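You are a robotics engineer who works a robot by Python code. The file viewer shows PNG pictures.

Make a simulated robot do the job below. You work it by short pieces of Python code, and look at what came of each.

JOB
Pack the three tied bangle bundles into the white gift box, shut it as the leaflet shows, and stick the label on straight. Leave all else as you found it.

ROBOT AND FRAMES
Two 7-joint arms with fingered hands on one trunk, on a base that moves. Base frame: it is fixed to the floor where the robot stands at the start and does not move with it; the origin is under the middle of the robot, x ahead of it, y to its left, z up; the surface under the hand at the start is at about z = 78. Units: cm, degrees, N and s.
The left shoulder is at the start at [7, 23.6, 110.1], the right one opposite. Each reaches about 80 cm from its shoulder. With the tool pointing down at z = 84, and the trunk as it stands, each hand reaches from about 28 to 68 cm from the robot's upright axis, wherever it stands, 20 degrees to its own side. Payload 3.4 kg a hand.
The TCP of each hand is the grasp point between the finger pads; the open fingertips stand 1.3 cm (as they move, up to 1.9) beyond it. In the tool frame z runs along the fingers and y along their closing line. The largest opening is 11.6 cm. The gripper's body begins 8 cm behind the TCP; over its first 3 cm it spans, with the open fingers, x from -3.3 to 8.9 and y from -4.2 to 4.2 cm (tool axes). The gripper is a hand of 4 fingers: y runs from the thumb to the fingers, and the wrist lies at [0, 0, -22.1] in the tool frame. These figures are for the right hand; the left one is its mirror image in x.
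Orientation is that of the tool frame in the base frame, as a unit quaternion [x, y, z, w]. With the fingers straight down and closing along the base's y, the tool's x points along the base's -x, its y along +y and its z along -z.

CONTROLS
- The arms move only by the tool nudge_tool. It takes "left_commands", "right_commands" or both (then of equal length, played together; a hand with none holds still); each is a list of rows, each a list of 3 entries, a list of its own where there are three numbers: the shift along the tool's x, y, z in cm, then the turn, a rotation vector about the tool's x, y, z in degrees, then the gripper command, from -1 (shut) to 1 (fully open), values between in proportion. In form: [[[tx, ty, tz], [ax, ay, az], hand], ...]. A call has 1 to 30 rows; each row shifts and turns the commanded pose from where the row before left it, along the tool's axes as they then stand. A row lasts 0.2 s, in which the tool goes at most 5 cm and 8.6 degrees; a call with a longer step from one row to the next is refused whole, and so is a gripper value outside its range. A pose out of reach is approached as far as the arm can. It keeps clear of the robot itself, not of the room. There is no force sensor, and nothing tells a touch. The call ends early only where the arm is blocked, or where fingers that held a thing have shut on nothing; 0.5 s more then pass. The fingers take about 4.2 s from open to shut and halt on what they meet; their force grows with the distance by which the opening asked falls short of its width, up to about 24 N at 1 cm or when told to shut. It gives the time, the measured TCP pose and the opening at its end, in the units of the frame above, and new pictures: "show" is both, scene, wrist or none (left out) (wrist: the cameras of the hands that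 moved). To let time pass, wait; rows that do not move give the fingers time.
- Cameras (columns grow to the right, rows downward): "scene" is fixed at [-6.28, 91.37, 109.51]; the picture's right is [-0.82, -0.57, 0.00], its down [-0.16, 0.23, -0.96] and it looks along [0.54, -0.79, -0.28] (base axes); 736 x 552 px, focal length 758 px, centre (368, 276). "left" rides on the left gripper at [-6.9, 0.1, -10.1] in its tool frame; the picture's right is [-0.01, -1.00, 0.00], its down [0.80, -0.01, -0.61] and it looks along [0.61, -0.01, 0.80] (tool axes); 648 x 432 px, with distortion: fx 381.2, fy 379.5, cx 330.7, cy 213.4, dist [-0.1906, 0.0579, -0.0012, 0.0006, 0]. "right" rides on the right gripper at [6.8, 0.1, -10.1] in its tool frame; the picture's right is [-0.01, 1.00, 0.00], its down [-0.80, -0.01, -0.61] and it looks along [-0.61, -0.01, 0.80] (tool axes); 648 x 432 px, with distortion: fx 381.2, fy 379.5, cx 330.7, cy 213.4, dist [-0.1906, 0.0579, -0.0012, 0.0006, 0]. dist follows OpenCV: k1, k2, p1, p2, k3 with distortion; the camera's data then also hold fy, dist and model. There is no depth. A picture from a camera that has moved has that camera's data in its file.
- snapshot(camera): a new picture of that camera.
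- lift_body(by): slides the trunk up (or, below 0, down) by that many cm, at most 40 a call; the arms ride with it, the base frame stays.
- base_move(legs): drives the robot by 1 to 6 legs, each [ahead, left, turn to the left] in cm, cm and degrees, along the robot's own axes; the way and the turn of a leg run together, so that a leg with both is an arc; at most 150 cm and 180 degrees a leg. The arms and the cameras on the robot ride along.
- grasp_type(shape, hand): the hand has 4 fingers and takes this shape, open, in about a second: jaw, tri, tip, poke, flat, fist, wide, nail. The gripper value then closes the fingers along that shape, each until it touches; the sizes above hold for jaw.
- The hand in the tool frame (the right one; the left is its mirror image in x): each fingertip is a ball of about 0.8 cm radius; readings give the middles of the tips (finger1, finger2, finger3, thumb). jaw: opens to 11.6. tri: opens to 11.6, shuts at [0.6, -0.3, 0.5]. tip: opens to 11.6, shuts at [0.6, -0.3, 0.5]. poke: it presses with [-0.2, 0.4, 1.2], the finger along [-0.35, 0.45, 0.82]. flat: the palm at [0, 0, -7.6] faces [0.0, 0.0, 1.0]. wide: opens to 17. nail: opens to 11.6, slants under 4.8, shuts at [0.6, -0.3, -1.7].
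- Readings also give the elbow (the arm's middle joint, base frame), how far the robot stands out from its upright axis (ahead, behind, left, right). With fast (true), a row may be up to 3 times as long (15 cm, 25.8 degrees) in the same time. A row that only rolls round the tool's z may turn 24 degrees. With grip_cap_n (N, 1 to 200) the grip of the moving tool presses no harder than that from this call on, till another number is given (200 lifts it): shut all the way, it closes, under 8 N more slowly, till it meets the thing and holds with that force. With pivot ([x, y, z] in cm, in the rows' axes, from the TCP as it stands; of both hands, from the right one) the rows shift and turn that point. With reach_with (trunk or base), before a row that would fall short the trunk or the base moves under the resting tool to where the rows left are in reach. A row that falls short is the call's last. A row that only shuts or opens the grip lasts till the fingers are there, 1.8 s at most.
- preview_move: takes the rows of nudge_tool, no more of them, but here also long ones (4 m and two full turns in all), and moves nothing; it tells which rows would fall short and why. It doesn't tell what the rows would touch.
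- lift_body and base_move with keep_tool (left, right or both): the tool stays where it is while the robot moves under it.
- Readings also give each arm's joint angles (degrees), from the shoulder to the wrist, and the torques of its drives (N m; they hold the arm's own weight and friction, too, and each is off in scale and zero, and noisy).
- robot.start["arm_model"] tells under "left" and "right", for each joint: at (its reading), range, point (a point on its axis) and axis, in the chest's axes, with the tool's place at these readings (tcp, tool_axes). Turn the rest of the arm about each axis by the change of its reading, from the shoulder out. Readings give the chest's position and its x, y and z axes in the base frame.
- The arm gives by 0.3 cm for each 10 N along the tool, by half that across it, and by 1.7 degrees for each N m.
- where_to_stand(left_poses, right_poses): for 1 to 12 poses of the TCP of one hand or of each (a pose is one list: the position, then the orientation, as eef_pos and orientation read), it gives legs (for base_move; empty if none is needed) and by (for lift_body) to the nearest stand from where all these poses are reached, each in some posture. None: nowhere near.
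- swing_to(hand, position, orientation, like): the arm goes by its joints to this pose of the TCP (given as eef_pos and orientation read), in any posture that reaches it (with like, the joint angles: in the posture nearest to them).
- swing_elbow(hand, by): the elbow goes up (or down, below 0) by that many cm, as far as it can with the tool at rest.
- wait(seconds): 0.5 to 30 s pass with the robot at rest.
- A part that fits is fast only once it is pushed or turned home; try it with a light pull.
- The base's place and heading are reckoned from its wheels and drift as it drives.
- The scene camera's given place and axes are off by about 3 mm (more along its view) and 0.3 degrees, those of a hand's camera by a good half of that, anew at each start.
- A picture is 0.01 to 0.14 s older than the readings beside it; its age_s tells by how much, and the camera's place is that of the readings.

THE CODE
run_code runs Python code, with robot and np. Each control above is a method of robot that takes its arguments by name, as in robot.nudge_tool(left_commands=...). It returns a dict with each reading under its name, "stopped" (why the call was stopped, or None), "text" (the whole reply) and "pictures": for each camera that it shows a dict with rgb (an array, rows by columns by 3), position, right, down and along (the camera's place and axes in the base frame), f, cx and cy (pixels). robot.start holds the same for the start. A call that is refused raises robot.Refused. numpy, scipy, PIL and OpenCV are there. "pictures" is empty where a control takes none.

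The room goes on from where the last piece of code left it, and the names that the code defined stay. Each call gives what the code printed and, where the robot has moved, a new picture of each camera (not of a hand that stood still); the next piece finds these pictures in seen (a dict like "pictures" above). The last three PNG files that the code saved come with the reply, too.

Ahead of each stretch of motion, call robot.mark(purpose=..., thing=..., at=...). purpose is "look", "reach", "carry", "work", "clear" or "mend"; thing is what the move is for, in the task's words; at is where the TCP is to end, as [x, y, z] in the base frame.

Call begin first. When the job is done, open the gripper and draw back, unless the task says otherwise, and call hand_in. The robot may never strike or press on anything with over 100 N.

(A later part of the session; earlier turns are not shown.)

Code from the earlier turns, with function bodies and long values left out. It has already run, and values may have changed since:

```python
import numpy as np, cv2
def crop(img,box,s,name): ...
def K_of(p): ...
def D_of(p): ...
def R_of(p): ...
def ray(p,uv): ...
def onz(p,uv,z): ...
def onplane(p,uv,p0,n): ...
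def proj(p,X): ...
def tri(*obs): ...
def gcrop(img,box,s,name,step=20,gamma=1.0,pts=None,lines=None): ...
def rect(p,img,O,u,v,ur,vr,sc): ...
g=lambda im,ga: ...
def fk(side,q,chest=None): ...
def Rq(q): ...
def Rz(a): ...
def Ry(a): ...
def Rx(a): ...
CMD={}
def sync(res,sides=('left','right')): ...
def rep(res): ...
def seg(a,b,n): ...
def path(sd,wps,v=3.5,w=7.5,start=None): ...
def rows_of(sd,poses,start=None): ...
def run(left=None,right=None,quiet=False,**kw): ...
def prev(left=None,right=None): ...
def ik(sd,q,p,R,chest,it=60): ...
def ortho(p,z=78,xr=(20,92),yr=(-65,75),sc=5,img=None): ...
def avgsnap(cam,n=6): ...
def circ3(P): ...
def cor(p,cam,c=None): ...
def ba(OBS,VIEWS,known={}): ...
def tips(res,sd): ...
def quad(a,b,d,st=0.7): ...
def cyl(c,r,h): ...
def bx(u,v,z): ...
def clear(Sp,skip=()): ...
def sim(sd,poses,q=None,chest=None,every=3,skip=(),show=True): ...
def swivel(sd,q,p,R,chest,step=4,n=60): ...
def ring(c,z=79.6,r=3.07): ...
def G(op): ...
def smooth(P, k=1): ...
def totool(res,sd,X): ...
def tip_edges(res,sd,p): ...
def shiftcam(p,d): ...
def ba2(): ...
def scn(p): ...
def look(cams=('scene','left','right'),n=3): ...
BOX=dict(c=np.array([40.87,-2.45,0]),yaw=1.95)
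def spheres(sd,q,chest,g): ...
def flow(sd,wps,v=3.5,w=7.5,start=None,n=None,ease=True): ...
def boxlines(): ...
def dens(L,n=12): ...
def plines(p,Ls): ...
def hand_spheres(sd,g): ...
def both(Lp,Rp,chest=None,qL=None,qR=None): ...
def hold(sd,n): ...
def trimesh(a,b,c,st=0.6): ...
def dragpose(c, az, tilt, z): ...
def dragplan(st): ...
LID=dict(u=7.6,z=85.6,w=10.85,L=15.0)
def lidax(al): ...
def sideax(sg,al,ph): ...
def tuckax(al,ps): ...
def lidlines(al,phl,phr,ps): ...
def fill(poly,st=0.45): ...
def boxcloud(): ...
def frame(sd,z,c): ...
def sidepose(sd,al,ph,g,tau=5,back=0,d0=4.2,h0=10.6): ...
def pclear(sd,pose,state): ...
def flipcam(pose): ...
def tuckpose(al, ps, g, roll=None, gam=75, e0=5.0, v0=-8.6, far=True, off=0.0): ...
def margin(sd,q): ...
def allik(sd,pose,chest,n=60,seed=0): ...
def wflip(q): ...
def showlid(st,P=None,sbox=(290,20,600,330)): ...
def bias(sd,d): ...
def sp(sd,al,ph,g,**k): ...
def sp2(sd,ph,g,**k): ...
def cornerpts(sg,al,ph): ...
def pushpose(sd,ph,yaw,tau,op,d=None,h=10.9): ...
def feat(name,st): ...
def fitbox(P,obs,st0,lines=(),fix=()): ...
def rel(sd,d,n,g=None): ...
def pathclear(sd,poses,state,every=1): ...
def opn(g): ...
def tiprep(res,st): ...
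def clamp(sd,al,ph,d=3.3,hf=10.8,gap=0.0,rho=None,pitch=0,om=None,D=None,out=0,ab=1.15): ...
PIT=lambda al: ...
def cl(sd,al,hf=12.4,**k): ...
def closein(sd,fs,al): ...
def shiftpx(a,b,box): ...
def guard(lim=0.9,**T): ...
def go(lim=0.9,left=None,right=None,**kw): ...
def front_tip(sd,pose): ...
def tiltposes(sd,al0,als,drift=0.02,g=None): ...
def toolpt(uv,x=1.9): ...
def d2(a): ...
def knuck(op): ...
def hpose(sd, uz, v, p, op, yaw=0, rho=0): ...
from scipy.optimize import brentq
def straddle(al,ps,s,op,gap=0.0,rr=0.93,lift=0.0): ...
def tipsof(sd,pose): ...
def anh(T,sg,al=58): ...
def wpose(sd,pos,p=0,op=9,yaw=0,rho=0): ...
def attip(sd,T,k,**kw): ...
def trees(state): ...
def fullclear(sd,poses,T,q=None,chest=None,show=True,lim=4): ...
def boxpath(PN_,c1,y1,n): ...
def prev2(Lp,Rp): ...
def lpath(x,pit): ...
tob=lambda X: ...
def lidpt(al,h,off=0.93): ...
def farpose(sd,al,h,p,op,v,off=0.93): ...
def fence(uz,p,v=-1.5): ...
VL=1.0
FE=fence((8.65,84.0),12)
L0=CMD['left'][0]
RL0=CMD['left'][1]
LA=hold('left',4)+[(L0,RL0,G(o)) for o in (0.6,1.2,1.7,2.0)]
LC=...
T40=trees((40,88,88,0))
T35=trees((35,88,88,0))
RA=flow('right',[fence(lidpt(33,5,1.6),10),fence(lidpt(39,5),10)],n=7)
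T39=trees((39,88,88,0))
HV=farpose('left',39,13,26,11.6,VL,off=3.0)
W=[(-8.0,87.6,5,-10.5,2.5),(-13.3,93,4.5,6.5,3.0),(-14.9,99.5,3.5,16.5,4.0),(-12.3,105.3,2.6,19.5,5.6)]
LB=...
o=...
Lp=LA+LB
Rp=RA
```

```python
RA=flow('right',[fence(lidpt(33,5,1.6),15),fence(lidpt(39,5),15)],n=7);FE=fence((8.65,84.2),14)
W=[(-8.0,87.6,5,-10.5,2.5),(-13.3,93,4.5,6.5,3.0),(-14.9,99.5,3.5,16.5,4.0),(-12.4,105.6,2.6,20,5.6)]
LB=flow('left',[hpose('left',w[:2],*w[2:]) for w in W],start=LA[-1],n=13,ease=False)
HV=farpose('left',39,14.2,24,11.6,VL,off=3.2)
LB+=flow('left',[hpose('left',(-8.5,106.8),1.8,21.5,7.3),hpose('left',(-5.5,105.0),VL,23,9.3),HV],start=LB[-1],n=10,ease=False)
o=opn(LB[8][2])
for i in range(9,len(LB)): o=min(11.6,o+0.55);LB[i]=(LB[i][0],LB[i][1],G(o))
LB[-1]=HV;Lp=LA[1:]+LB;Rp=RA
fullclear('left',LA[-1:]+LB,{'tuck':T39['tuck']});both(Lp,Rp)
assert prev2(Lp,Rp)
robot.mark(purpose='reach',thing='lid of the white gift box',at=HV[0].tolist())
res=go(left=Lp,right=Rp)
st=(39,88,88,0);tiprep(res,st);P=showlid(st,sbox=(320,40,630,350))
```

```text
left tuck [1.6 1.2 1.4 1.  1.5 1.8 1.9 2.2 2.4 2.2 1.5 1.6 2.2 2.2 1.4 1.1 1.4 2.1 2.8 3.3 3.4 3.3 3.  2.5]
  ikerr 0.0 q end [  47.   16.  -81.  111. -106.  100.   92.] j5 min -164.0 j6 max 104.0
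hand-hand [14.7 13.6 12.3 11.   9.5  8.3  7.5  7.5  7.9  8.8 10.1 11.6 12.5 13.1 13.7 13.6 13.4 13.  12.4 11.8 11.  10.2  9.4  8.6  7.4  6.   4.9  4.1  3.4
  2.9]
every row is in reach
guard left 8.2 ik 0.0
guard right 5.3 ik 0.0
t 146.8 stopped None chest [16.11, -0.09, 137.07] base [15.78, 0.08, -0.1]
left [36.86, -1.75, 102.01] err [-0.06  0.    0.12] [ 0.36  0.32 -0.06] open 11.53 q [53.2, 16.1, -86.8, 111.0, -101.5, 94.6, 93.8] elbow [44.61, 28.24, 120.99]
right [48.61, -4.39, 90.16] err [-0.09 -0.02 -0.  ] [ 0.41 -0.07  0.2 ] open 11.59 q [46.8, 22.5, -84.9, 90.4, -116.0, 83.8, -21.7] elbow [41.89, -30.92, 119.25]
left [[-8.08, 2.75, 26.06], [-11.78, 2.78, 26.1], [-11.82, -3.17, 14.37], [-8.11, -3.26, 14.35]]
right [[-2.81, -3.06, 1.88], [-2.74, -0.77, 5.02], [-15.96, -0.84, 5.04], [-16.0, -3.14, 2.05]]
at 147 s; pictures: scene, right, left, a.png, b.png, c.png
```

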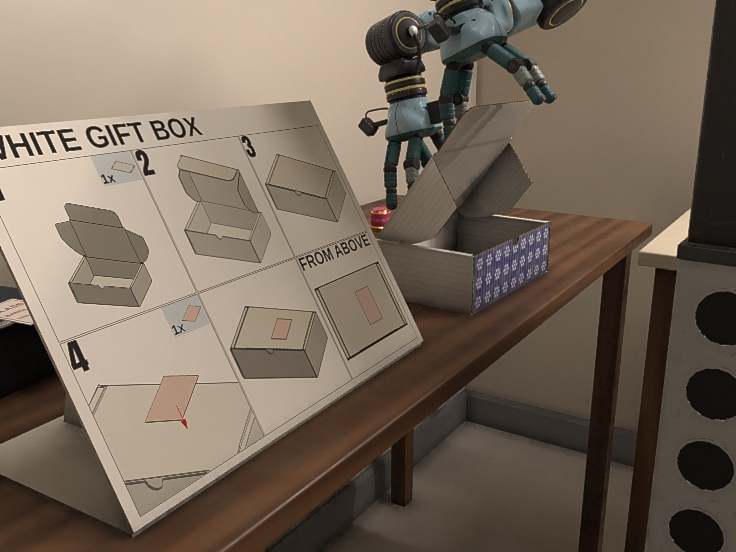

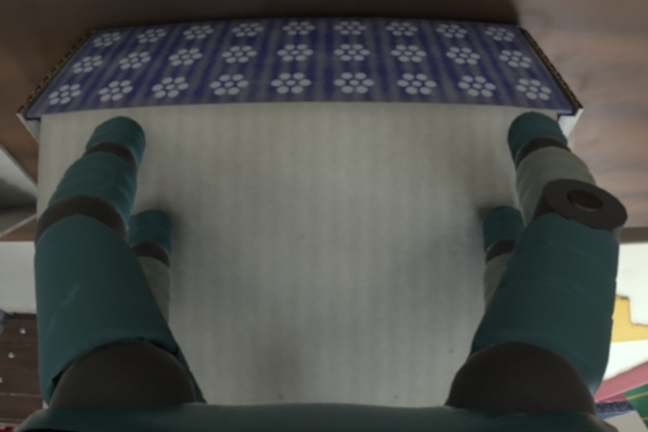

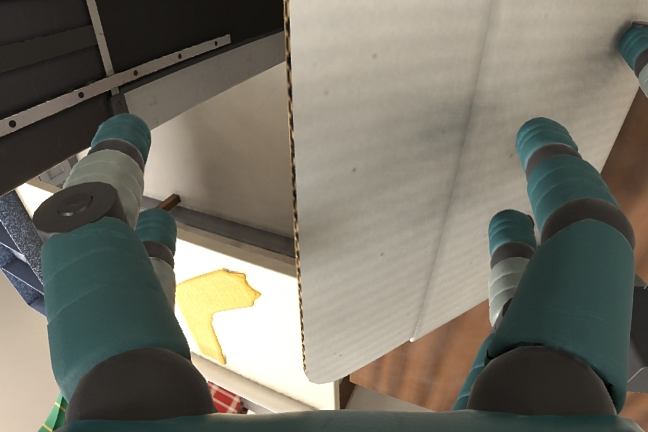

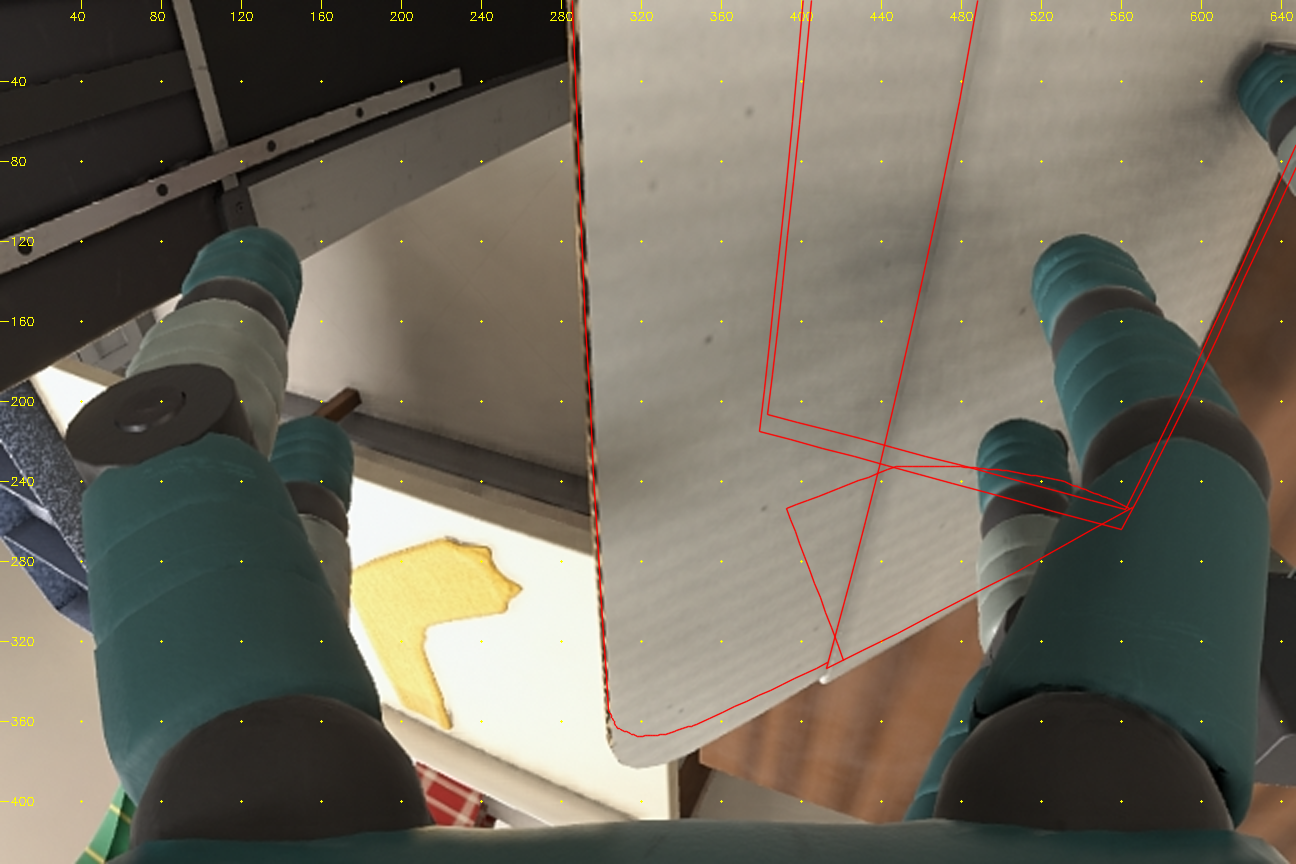

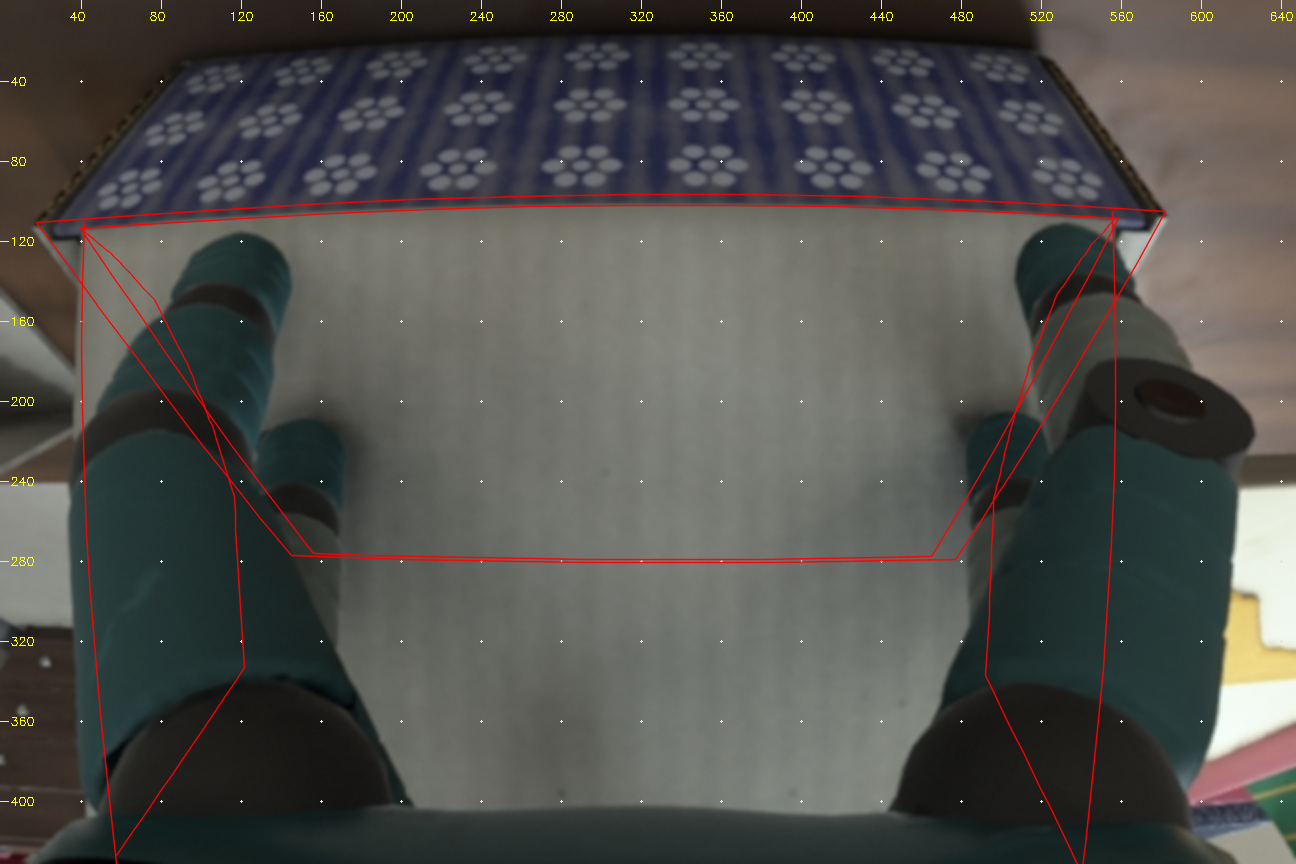

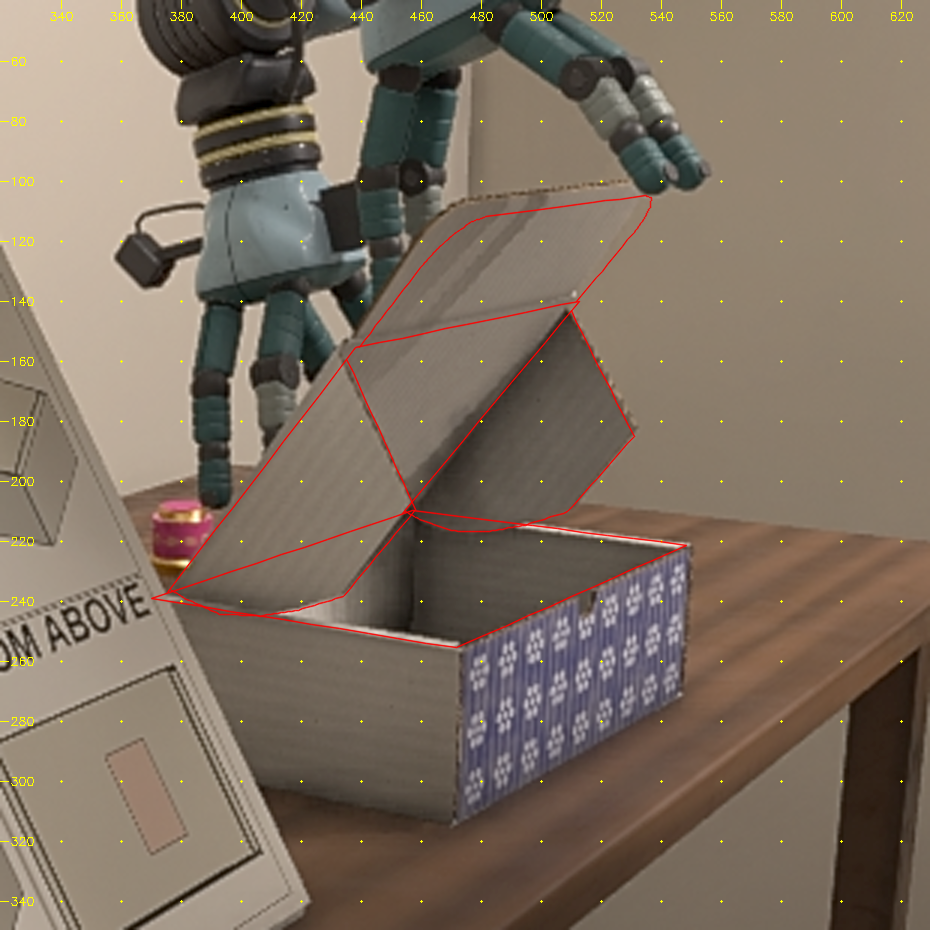

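```python
P33=P
def tuckedge(s,L=6.9):
    C,e,m,v=tuckax(s[0],s[3]);return C+L*e-5*v,C+L*e+5*v
crease=lambda s:tuckedge(s,0)
st=fitbox(P,[('scene','FLT',(473,255.5)),('scene','FRT',(550,221)),('scene','FLB',(470.5,314)),('scene','FRB',(547,271)),('scene','LTL',(434,153)),('scene','LTR',(511,138)),('right','BLT',(17,113)),('right','BRT',(582,108)),('right','BLB',(91,30)),('right','BRB',(524,27))],st,lines=[('left',tuckedge,(290,100)),('left',tuckedge,(301,300)),('scene',tuckedge,(500,103)),('left',crease,(470,100))],fix=(4,5))
tiprep(res,st)
FE=fence((8.55,84.2),14)
LC=flow('left',[farpose('left',36,11.6,27.5,11.6,VL,off=1.2)],n=4,ease=False)+[farpose('left',a,h,p,11.6,VL,off=0.9) for a,h,p in ((39,11.2,27.5),(43,11.1,27),(48,11.0,26),(52.5,10.8,25),(56,10.7,24),(58,10.6,23.5))]
Lp=hold('left',1)+LC
Rp=flow('right',[fence((8.2,89),15),fence((9.3,86),14),FE],n=7)
for a,p_ in zip((35,35,35,36,39,43,48,52.5,56,58),LC):print(a,pclear('left',p_,(a,88,88,st[3])))
both(Lp,Rp);prev2(Lp,Rp)
```

```text
box [41.38 -2.82 -0.77] state [37.66 88.   88.   -1.16] res [-0.   0.2 -0.2  0.4  0.3  0.5 -0.5  0.1  3.3  0.7  1.6  0.3  3.1 -0.4 -0.9  0.9  0.2 -0.2 -2.4 -2.1 -0.9  0.4  2.3 -1.2]
left [[-8.09, 3.2, 25.87], [-11.79, 3.23, 25.9], [-11.79, -2.99, 14.32], [-8.08, -3.08, 14.3]]
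right [[-2.85, -3.19, 1.81], [-2.77, -0.83, 4.9], [-15.99, -0.87, 4.94], [-16.04, -3.24, 2.01]]
35 {'lid': (1.2, 0), 'L': (7.4, 0), 'R': (9.4, 16), 'tuck': (1.7, 16), 'box': (13.0, 16), 'leaf': 16.9, 'table': 19.2}
35 {'lid': (0.9, 0), 'L': (7.4, 0), 'R': (9.4, 16), 'tuck': (1.9, 16), 'box': (12.3, 16), 'leaf': 16.6, 'table': 18.5}
35 {'lid': (0.6, 16), 'L': (7.3, 0), 'R': (9.3, 16), 'tuck': (2.1, 12), 'box': (11.6, 16), 'leaf': 16.2, 'table': 17.7}
36 {'lid': (0.4, 0), 'L': (7.3, 0), 'R': (9.3, 16), 'tuck': (1.5, 12), 'box': (10.9, 16), 'leaf': 15.9, 'table': 17.0}
39 {'lid': (0.1, 16), 'L': (7.3, 0), 'R': (9.2, 16), 'tuck': (1.2, 12), 'box': (10.5, 0), 'leaf': 15.9, 'table': 16.2}
43 {'lid': (0.1, 0), 'L': (7.3, 0), 'R': (9.2, 16), 'tuck': (1.1, 11), 'box': (10.4, 0), 'leaf': 16.0, 'table': 15.6}
48 {'lid': (0.1, 0), 'L': (7.3, 0), 'R': (9.2, 16), 'tuck': (1.0, 10), 'box': (10.3, 16), 'leaf': 16.2, 'table': 14.9}
52.5 {'lid': (0.1, 16), 'L': (7.3, 0), 'R': (9.2, 16), 'tuck': (0.9, 10), 'box': (9.4, 0), 'leaf': 16.2, 'table': 14.2}
56 {'lid': (0.1, 16), 'L': (7.3, 0), 'R': (9.2, 16), 'tuck': (0.9, 9), 'box': (8.8, 16), 'leaf': 16.3, 'table': 13.6}
58 {'lid': (0.1, 0), 'L': (7.3, 0), 'R': (9.2, 16), 'tuck': (0.9, 9), 'box': (8.4, 16), 'leaf': 16.3, 'table': 13.3}
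hand-hand [3.6 4.5 5.3 5.3 5.2 5.3 5.5 5.7 5.8 6.1 6.2]
every row is in reach
at 147 s; pictures: scene
```

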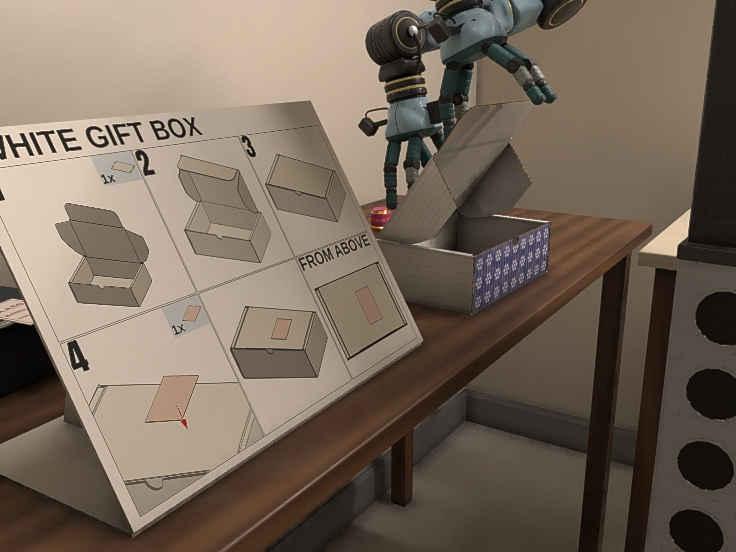

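```python
robot.mark(purpose='work',thing='lid of the white gift box',at=Lp[-1][0].tolist())
res=go(left=Lp,right=Rp)
st=(58,88,88,0);tiprep(res,st);P=showlid(st,sbox=(320,40,630,350))
```

```text
guard left 8.7 ik 0.0
guard right 7.8 ik 0.0
t 149.6 stopped None chest [16.1, -0.09, 137.07] base [15.78, 0.08, -0.1]
left [34.72, -1.84, 95.27] err [ 0.09 -0.11  0.1 ] [ 0.33 -0.33 -0.05] open 11.49 q [47.7, 15.9, -93.9, 106.7, -110.5, 87.3, 91.4] elbow [42.9, 28.28, 118.51]
right [51.82, -4.49, 84.25] err [-0.05 -0.03  0.02] [0.48 0.01 0.01] open 11.59 q [45.0, 15.6, -86.4, 71.8, -117.1, 75.9, -30.8] elbow [42.06, -28.29, 117.98]
left [[-8.19, 0.99, 23.58], [-11.89, 1.01, 23.63], [-11.79, -1.17, 10.58], [-8.21, -1.17, 10.62]]
right [[-2.79, -0.31, -5.23], [-2.73, 0.89, -1.53], [-15.95, 0.77, -1.57], [-15.97, -0.49, -5.12]]
at 150 s; pictures: scene, right, left, a.png, b.png, c.png
```

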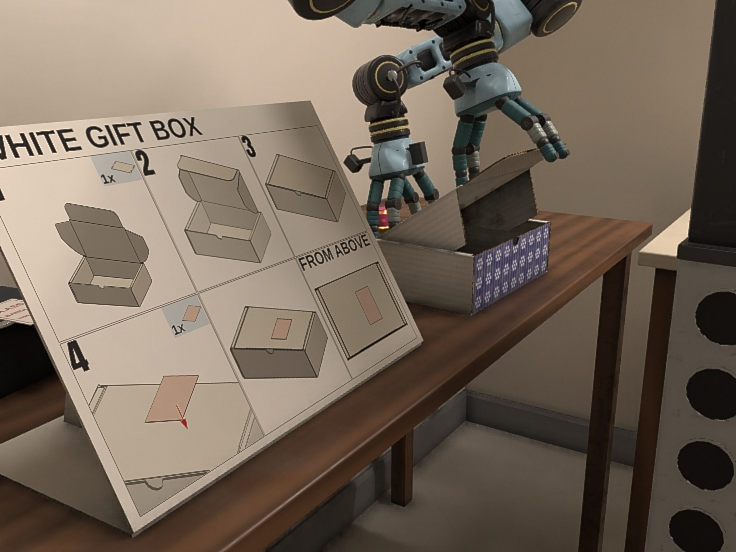

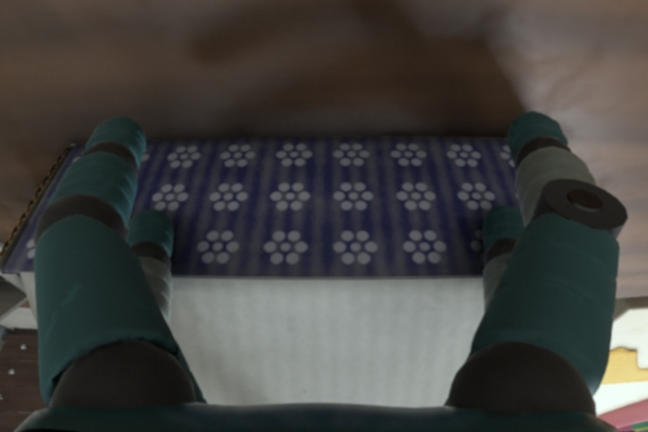

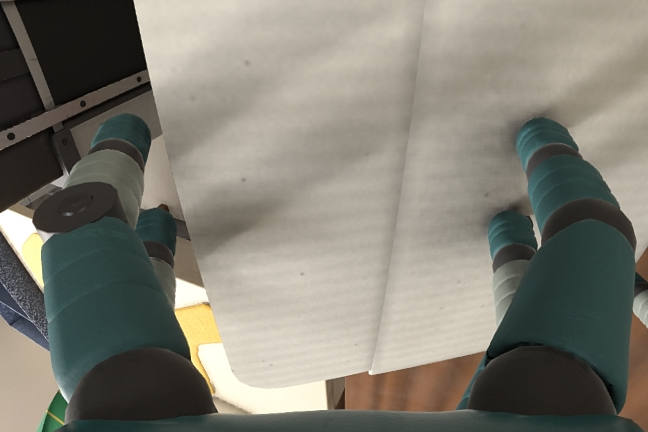

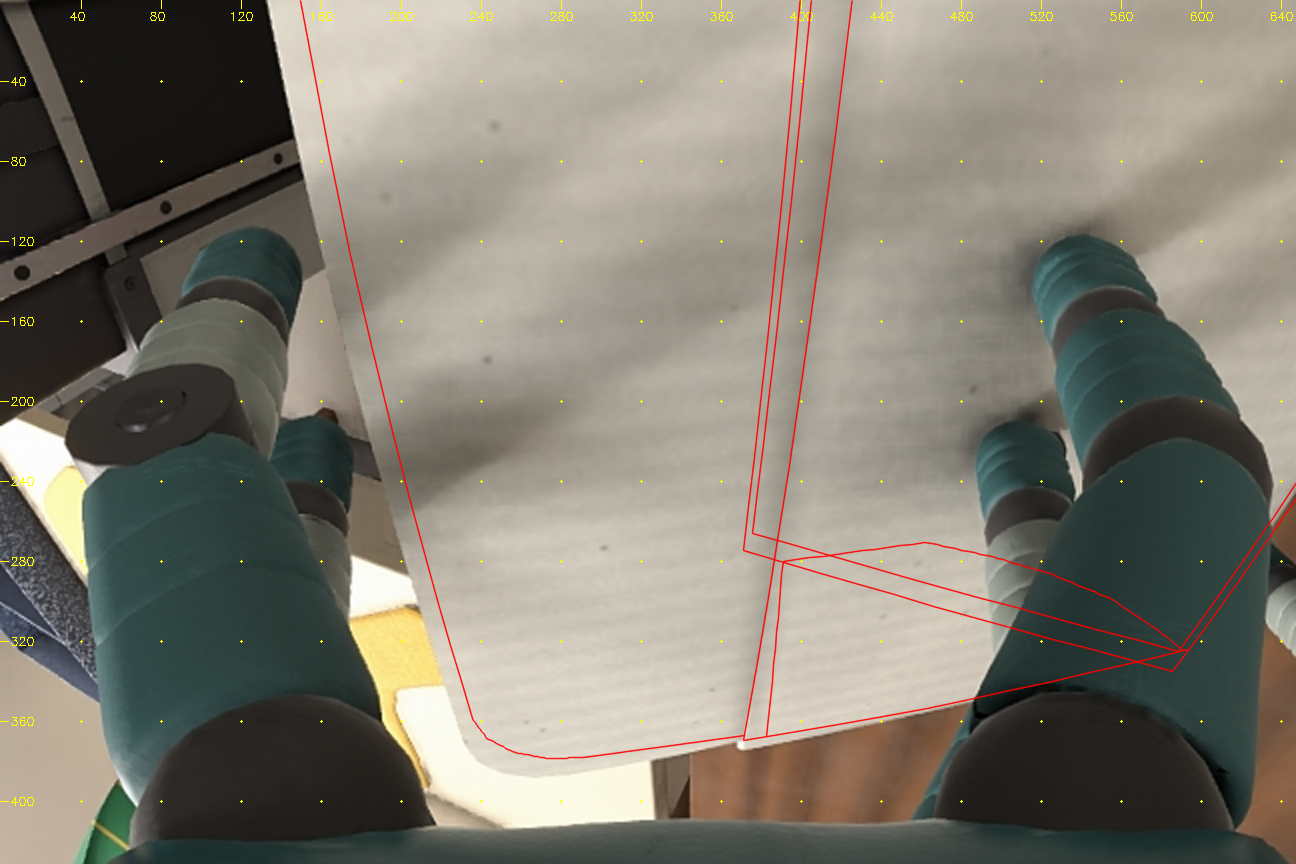

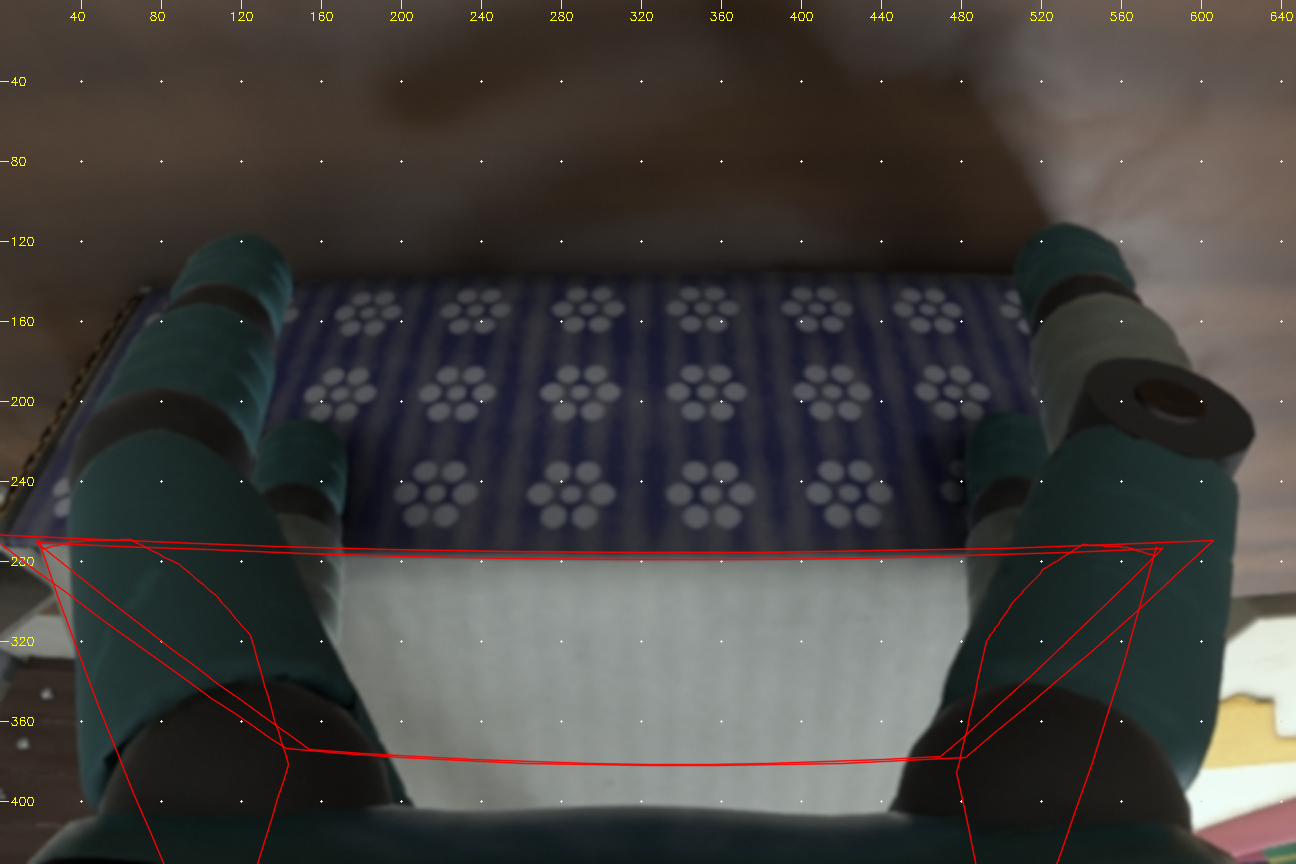

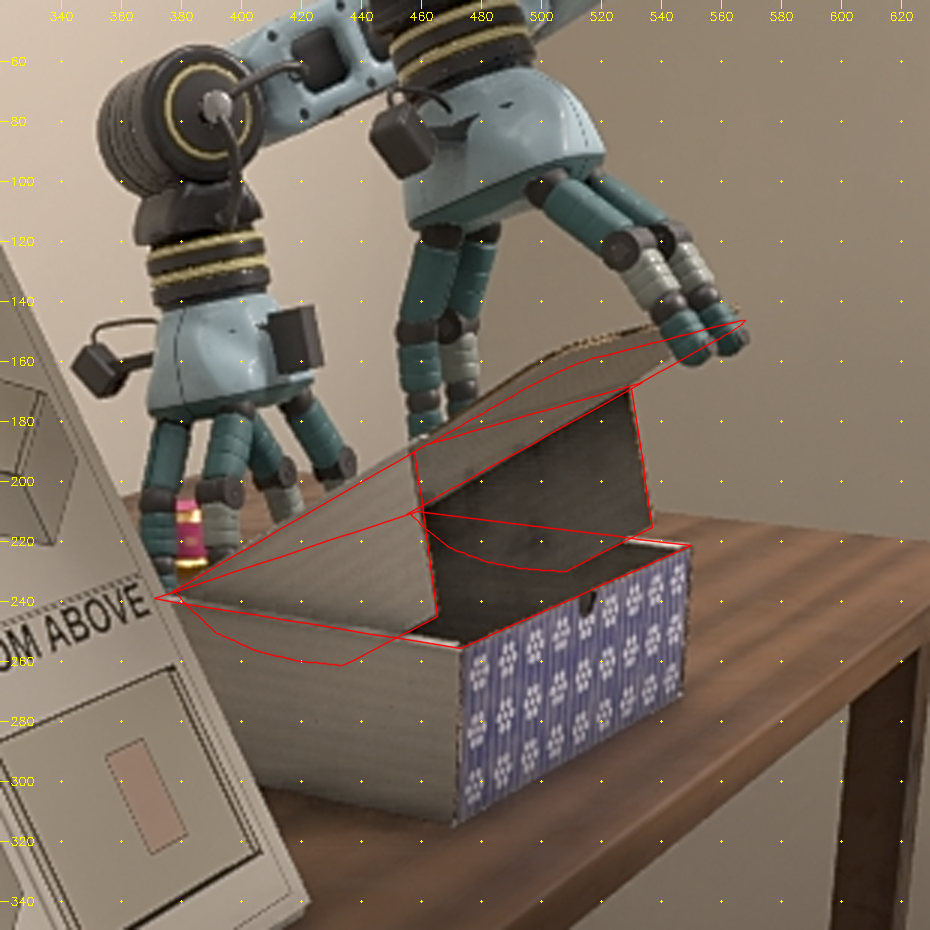

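```python
def sp(al,ps,s,op,gap=0.0,lift=0.0):
    c,p,T,hf=straddle(al,ps,s,op,gap=gap,lift=lift);return hpose('left',c,VL,p,op)
TB=[(57,-2,0.8,11.6,0.35),(57,0,0.9,11.6,-0.1),(57,5,0.9,11.6,-0.3),(57.5,12,0.9,11.6,-0.3),(58,20,0.9,11.6,-0.3),(58,28,0.8,11.6,-0.25),(58,35,0.6,11.6,-0.2)]
Lp=[sp(*a) for a in TB]
for p_ in Lp:print(p_[0],np.degrees(np.arcsin(-p_[1][0,2])).round(1),tob(tipsof('left',p_))[[0,3]][:,[0,2]].round(2).tolist())
robot.mark(purpose='work',thing='front tuck flap of the white gift box',at=Lp[-1][0].tolist())
res=go(left=Lp,grip_cap_n=12)
st=(58,88,88,35);tiprep(res,st);P=showlid(st,sbox=(340,60,620,340))
```

```text
[35.47 -1.74 95.4 ] 27.2 [[-12.02, 97.97], [-0.29, 91.93]]
[35.7  -1.74 94.99] 25.4 [[-11.87, 97.37], [0.05, 91.71]]
[35.68 -1.74 94.61] 22.5 [[-12.0, 96.68], [0.19, 91.62]]
[35.41 -1.74 94.1 ] 18.2 [[-12.41, 95.68], [0.13, 91.56]]
[35.21 -1.73 93.48] 13.4 [[-12.72, 94.52], [0.12, 91.47]]
[35.16 -1.73 93.02] 9.6 [[-12.82, 93.63], [0.2, 91.42]]
[35.22 -1.73 92.65] 7.0 [[-12.78, 92.96], [0.32, 91.34]]
guard left 8.6 ik 0.0
t 151.7 stopped None chest [15.97, 0.02, 137.09] base [15.78, 0.08, -0.1]
left [34.89, -1.83, 92.73] err [-0.33 -0.1   0.08] [0.12 0.29 0.11] open 11.55 q [47.7, 15.1, -101.9, 112.2, -129.4, 85.4, 101.9] elbow [42.48, 28.0, 118.18]
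right [51.92, -4.5, 84.26] err [ 0.05 -0.04  0.03] [ 0.58 -0.22 -0.11] open 11.57 q [45.1, 15.5, -86.3, 71.6, -117.1, 75.8, -31.0] elbow [42.06, -28.29, 117.98]
left [[-8.06, 4.69, 21.86], [-11.9, 4.67, 21.81], [-11.78, -0.9, 9.51], [-8.14, -0.77, 9.45]]
right [[-2.77, -0.37, -5.31], [-2.73, 0.65, -1.63], [-15.94, 0.7, -1.66], [-15.96, -0.57, -5.21]]
at 152 s; pictures: scene, left, a.png, b.png, c.png
```

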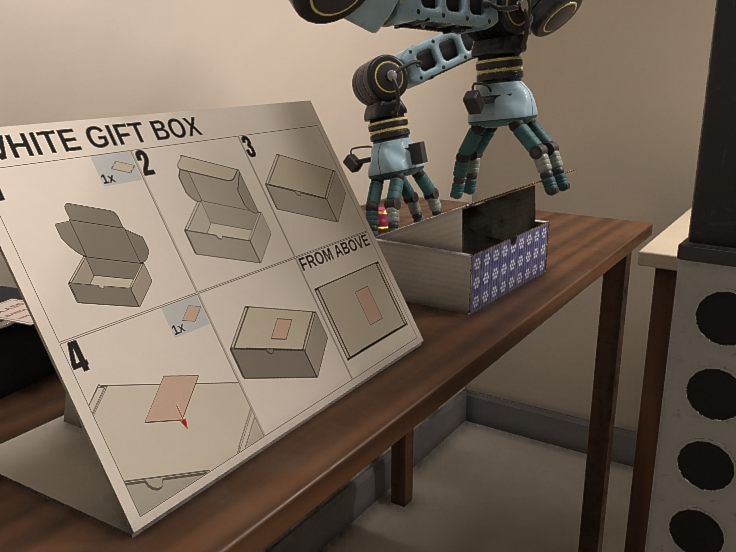

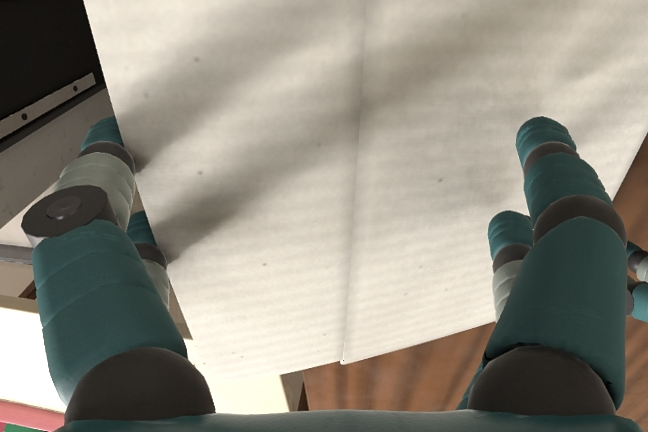

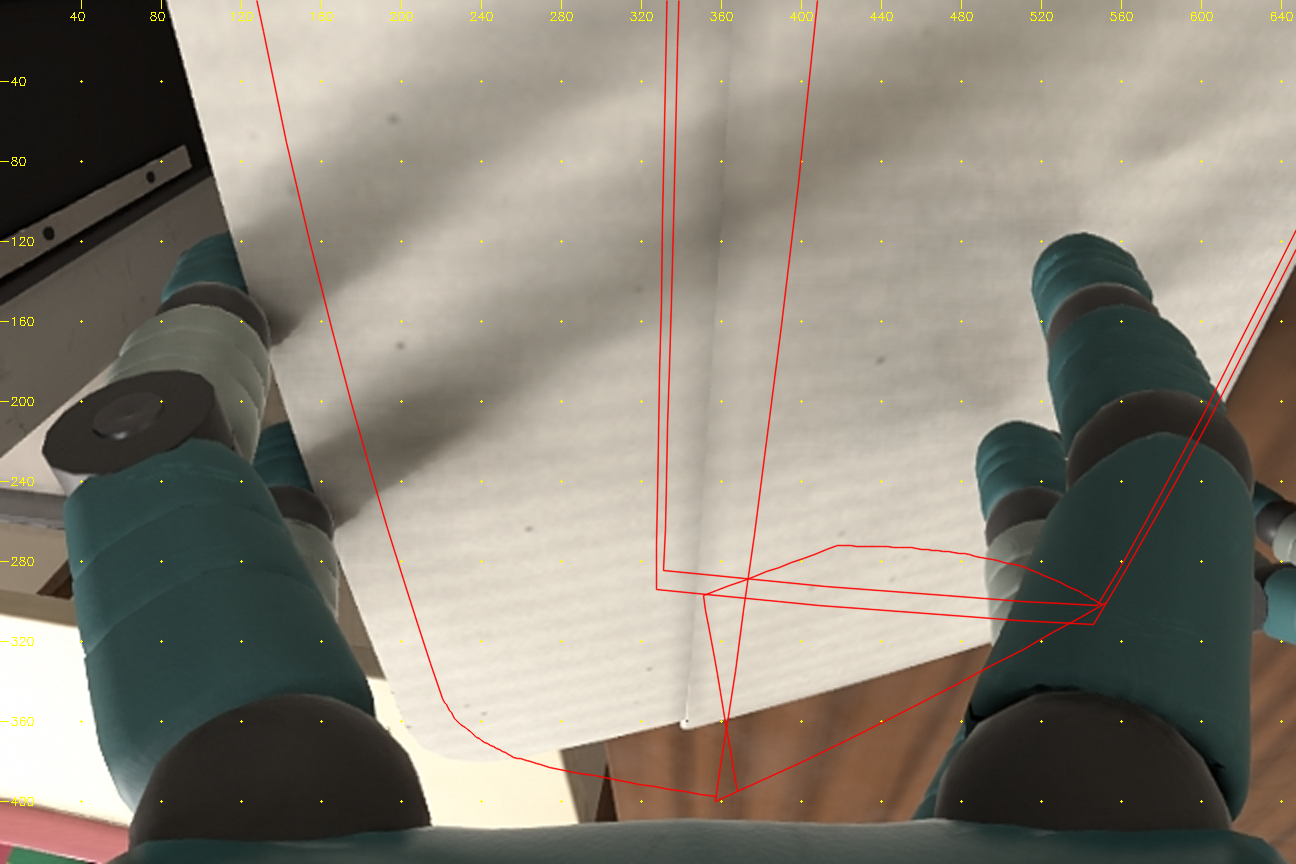

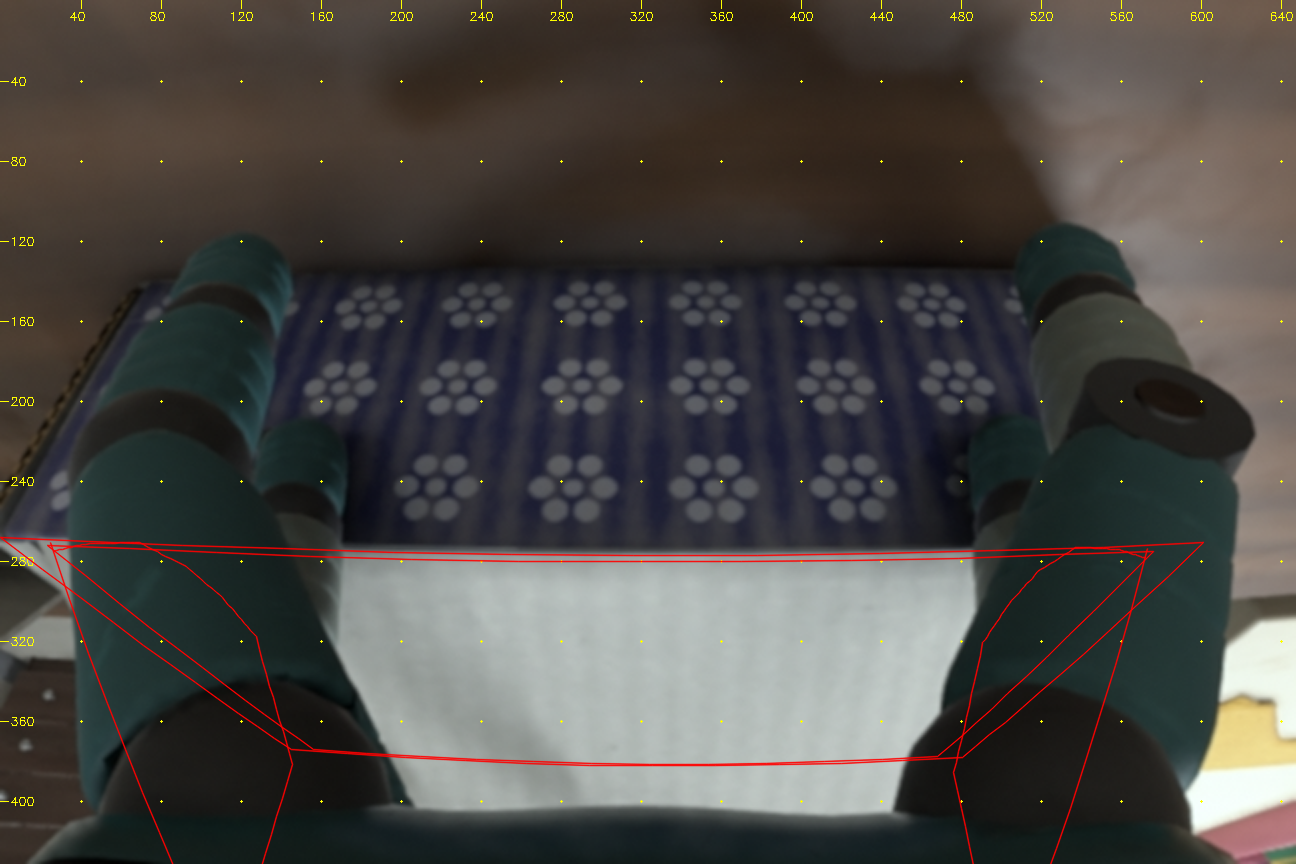

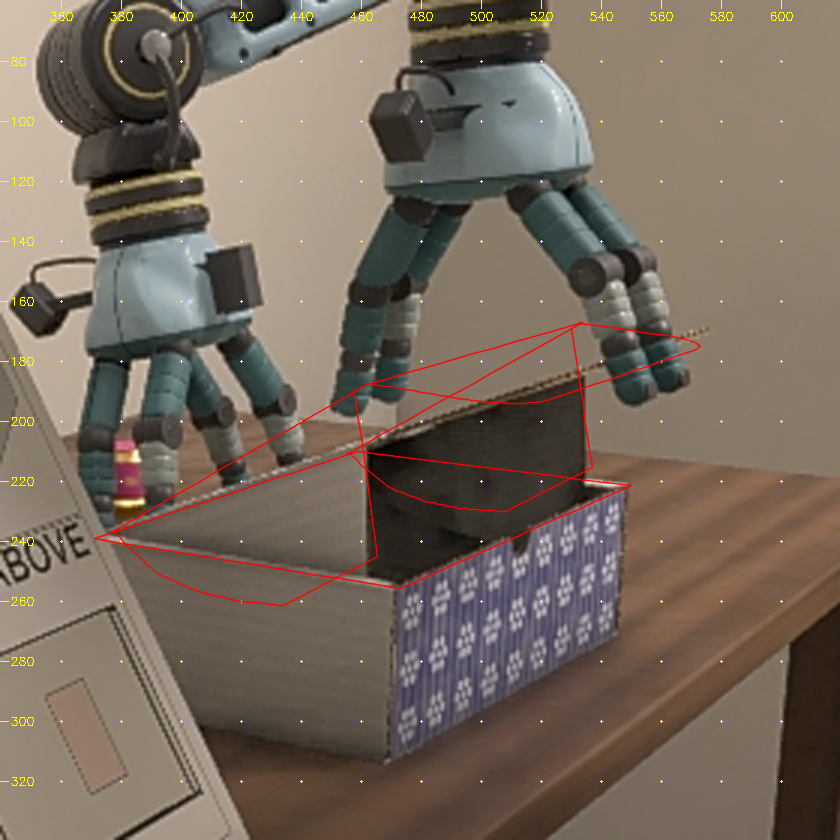

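```python
P34=P
st=fitbox(P,[('scene','FLT',(471,255)),('scene','FRT',(548.5,221)),('scene','FLB',(468.5,313.5)),('scene','FRB',(546,270.5)),('scene','LTL',(464,206)),('scene','LTR',(535,183)),('left','LTR',(341,362))],(68,88,88,0),lines=[('left',tuckedge,(100,60)),('left',tuckedge,(186,310)),('scene',tuckedge,(574,169.5)),('left',crease,(358,150))],fix=(4,5))
print('back wall',[tob(onz(P['right'],uv,z)).round(2) for uv,z in [((200,135),78),((460,133),78),((180,271),85.6),((480,273),85.6)]]);print(tob(tips(res,'right')).round(2).tolist());print(tob(tips(res,'left')).round(2).tolist())
def nearpose(al,th,e,op=11.6,rr=1.0,lift=0.0,p=None,alf=None):
    H=np.array([LID['u'],LID['z']]);T=H+15*d2(al)+e*d2(th)-rr*d2(th+90);D=op+1.6;far=lambda p:T+D*d2(270-p);af=al if alf is None else alf
    if p is None:p=brentq(lambda p:(far(p)-H)@d2(af+90)+1.0+lift,-60,45)
    return hpose('left',(T+far(p))/2-0.5*d2(180-p),VL,p,op)
def showp(Lp):
    for p_ in Lp:print(p_[0].round(1),np.degrees(np.arcsin(-p_[1][0,2])).round(1),tob(tipsof('left',p_))[[0,3]][:,[0,2]].round(2).tolist(),round(opn(p_[2]),1))
for e in (4.6,4.0):
    F=[nearpose(a,a,e) for a in (68,73,78,83,87)]+[nearpose(a,t,e,rr=r_,lift=0.15) for a,t,r_ in ((89,98,1),(89,110,.95),(88.5,122,.92),(87.5,134,.9),(86.5,144,.85),(85,152,.82),(83.5,157,.8))]
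    U=[nearpose(a,t,e,rr=0.8,lift=0.3) for a,t in ((81,160),(77,161),(72,161),(67,161),(62,162),(59,166),(59,172))]
    if e>4.5:showp(F+U)
    Q=sim('left',F+U,skip=('lid','box'));prev(left=F+U)
```

```text
box [41.52 -2.58 -0.88] state [66.98 88.   88.   -0.36] res [-0.1  0.9 -0.   0.6  0.2  1.3 -0.8  0.9  2.8 -0.4  3.5 -1.   1.5 -0.5 -1.6  3.  -0.1  0.1]
back wall [array([ 7.79,  4.62, 78.  ]), array([ 7.86, -8.06, 78.  ]), array([ 7.73,  3.67, 85.6 ]), array([ 7.61, -7.27, 85.6 ])]
[[12.18, -8.34, 83.2], [8.52, -8.39, 84.28], [8.49, 4.82, 84.23], [12.18, 4.85, 83.43]]
[[-13.57, 2.57, 93.31], [-13.5, -1.27, 93.29], [-0.12, -1.11, 91.5], [-0.15, 2.53, 91.36]]
[37.6 -1.5 92. ] 22.0 [[-10.2, 93.97], [2.04, 89.02]] 11.6
[37.1 -1.5 90.9] 17.0 [[-10.85, 92.39], [1.77, 88.53]] 11.6
[36.7 -1.5 89.9] 12.0 [[-11.36, 90.75], [1.55, 88.01]] 11.6
[36.4 -1.5 88.8] 7.0 [[-11.73, 89.08], [1.37, 87.47]] 11.6
[36.2 -1.5 87.9] 3.0 [[-11.92, 87.72], [1.26, 87.03]] 11.6
[36.  -1.5 87.1] -2.8 [[-12.09, 86.31], [1.09, 86.96]] 11.6
[36.  -1.5 86.6] -7.3 [[-12.05, 85.28], [1.05, 86.96]] 11.6
[36.1 -1.5 86.2] -11.3 [[-11.78, 84.44], [1.16, 87.02]] 11.6
[36.5 -1.5 85.9] -14.5 [[-11.32, 83.81], [1.46, 87.12]] 11.6
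[36.9 -1.5 85.8] -16.8 [[-10.76, 83.39], [1.88, 87.2]] 11.6
[37.4 -1.5 85.8] -17.6 [[-10.23, 83.33], [2.36, 87.31]] 11.6
[37.8 -1.5 85.9] -17.3 [[-9.84, 83.48], [2.76, 87.41]] 11.6
[38.2 -1.5 86.3] -16.4 [[-9.54, 84.0], [3.12, 87.73]] 11.6
[38.6 -1.5 87. ] -13.0 [[-9.27, 84.99], [3.59, 87.96]] 11.6
[39.1 -1.5 87.7] -8.5 [[-8.92, 86.25], [4.14, 88.19]] 11.6
[39.6 -1.6 88.4] -3.8 [[-8.46, 87.47], [4.71, 88.34]] 11.6
[40.3 -1.6 89. ] 1.1 [[-7.83, 88.61], [5.37, 88.36]] 11.6
[41.  -1.6 89.2] 4.3 [[-7.15, 89.16], [6.02, 88.17]] 11.6
[41.5 -1.6 88.9] 4.7 [[-6.69, 88.98], [6.47, 87.9]] 11.6
0 [37.64 -1.52 91.96] e0.0 [  48   15  -95   98 -110   83   84] elb [ 43.  28. 119.] hand ('leaflet', 14.6) arm ('leaflet', 8.8)
3 [36.41 -1.5  88.77] e0.0 [  47   15 -104  104 -131   79   97] elb [ 42.  28. 118.] hand ('leaflet', 15.3) arm ('leaflet', 8.3)
6 [35.97 -1.5  86.62] e0.0 [  44   12 -112  106 -150   81  109] elb [ 41.  27. 117.] hand ('leaflet', 16.1) arm ('leaflet', 7.8)
9 [36.94 -1.51 85.78] e0.0 [  43   10 -117  104 -161   83  115] elb [ 40.  26. 116.] hand ('leaflet', 16.1) arm ('leaflet', 7.6)
12 [38.18 -1.53 86.34] e0.0 [  44   11 -115  105 -159   83  113] elb [ 41.  26. 117.] hand ('leaflet', 15.7) arm ('leaflet', 7.7)
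15 [39.62 -1.55 88.4 ] e0.0 [  48   14 -107  105 -141   80  102] elb [ 42.  28. 118.] hand ('leaflet', 14.9) arm ('leaflet', 8.5)
18 [41.46 -1.58 88.94] e0.0 [  50   14 -102   99 -128   78   92] elb [ 43.  28. 119.] hand ('leaflet', 14.2) arm ('leaflet', 9.0)
left every row is in reach
left fingertips at the last pose, as now bent (base frame): [[34.6, 0.4, 89.2], [34.5, -3.4, 89.1], [48.0, -3.6, 87.9], [48.0, 0.1, 87.8]]
0 [38.2  -1.53 91.74] e0.0 [  49   15  -95   97 -110   83   83] elb [ 43.  28. 119.] hand ('leaflet', 14.5) arm ('leaflet', 8.8)
3 [37.01 -1.51 88.7 ] e0.0 [  47   15 -104  103 -130   79   96] elb [ 42.  28. 118.] hand ('leaflet', 15.1) arm ('leaflet', 8.4)
6 [36.55 -1.51 86.72] e0.0 [  45   13 -111  105 -148   80  108] elb [ 41.  27. 117.] hand ('leaflet', 15.8) arm ('leaflet', 7.9)
9 [37.39 -1.52 86.01] e0.0 [  44   11 -115  105 -158   82  113] elb [ 41.  26. 117.] hand ('leaflet', 15.8) arm ('leaflet', 7.7)
12 [38.49 -1.54 86.6 ] e0.0 [  45   12 -114  105 -155   82  111] elb [ 41.  27. 117.] hand ('leaflet', 15.5) arm ('leaflet', 7.9)
15 [39.86 -1.56 88.64] e0.0 [  49   14 -105  104 -137   79   99] elb [ 43.  28. 119.] hand ('leaflet', 14.8) arm ('leaflet', 8.7)
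18 [41.53 -1.58 89.23] e0.0 [  50   14 -101   98 -124   78   90] elb [ 43.  28. 119.] hand ('leaflet', 14.2) arm ('leaflet', 9.1)
left every row is in reach
left fingertips at the last pose, as now bent (base frame): [[34.6, 0.4, 89.8], [34.6, -3.4, 89.7], [48.0, -3.6, 87.9], [48.0, 0.1, 87.8]]
at 152 s; pictures: scene
```

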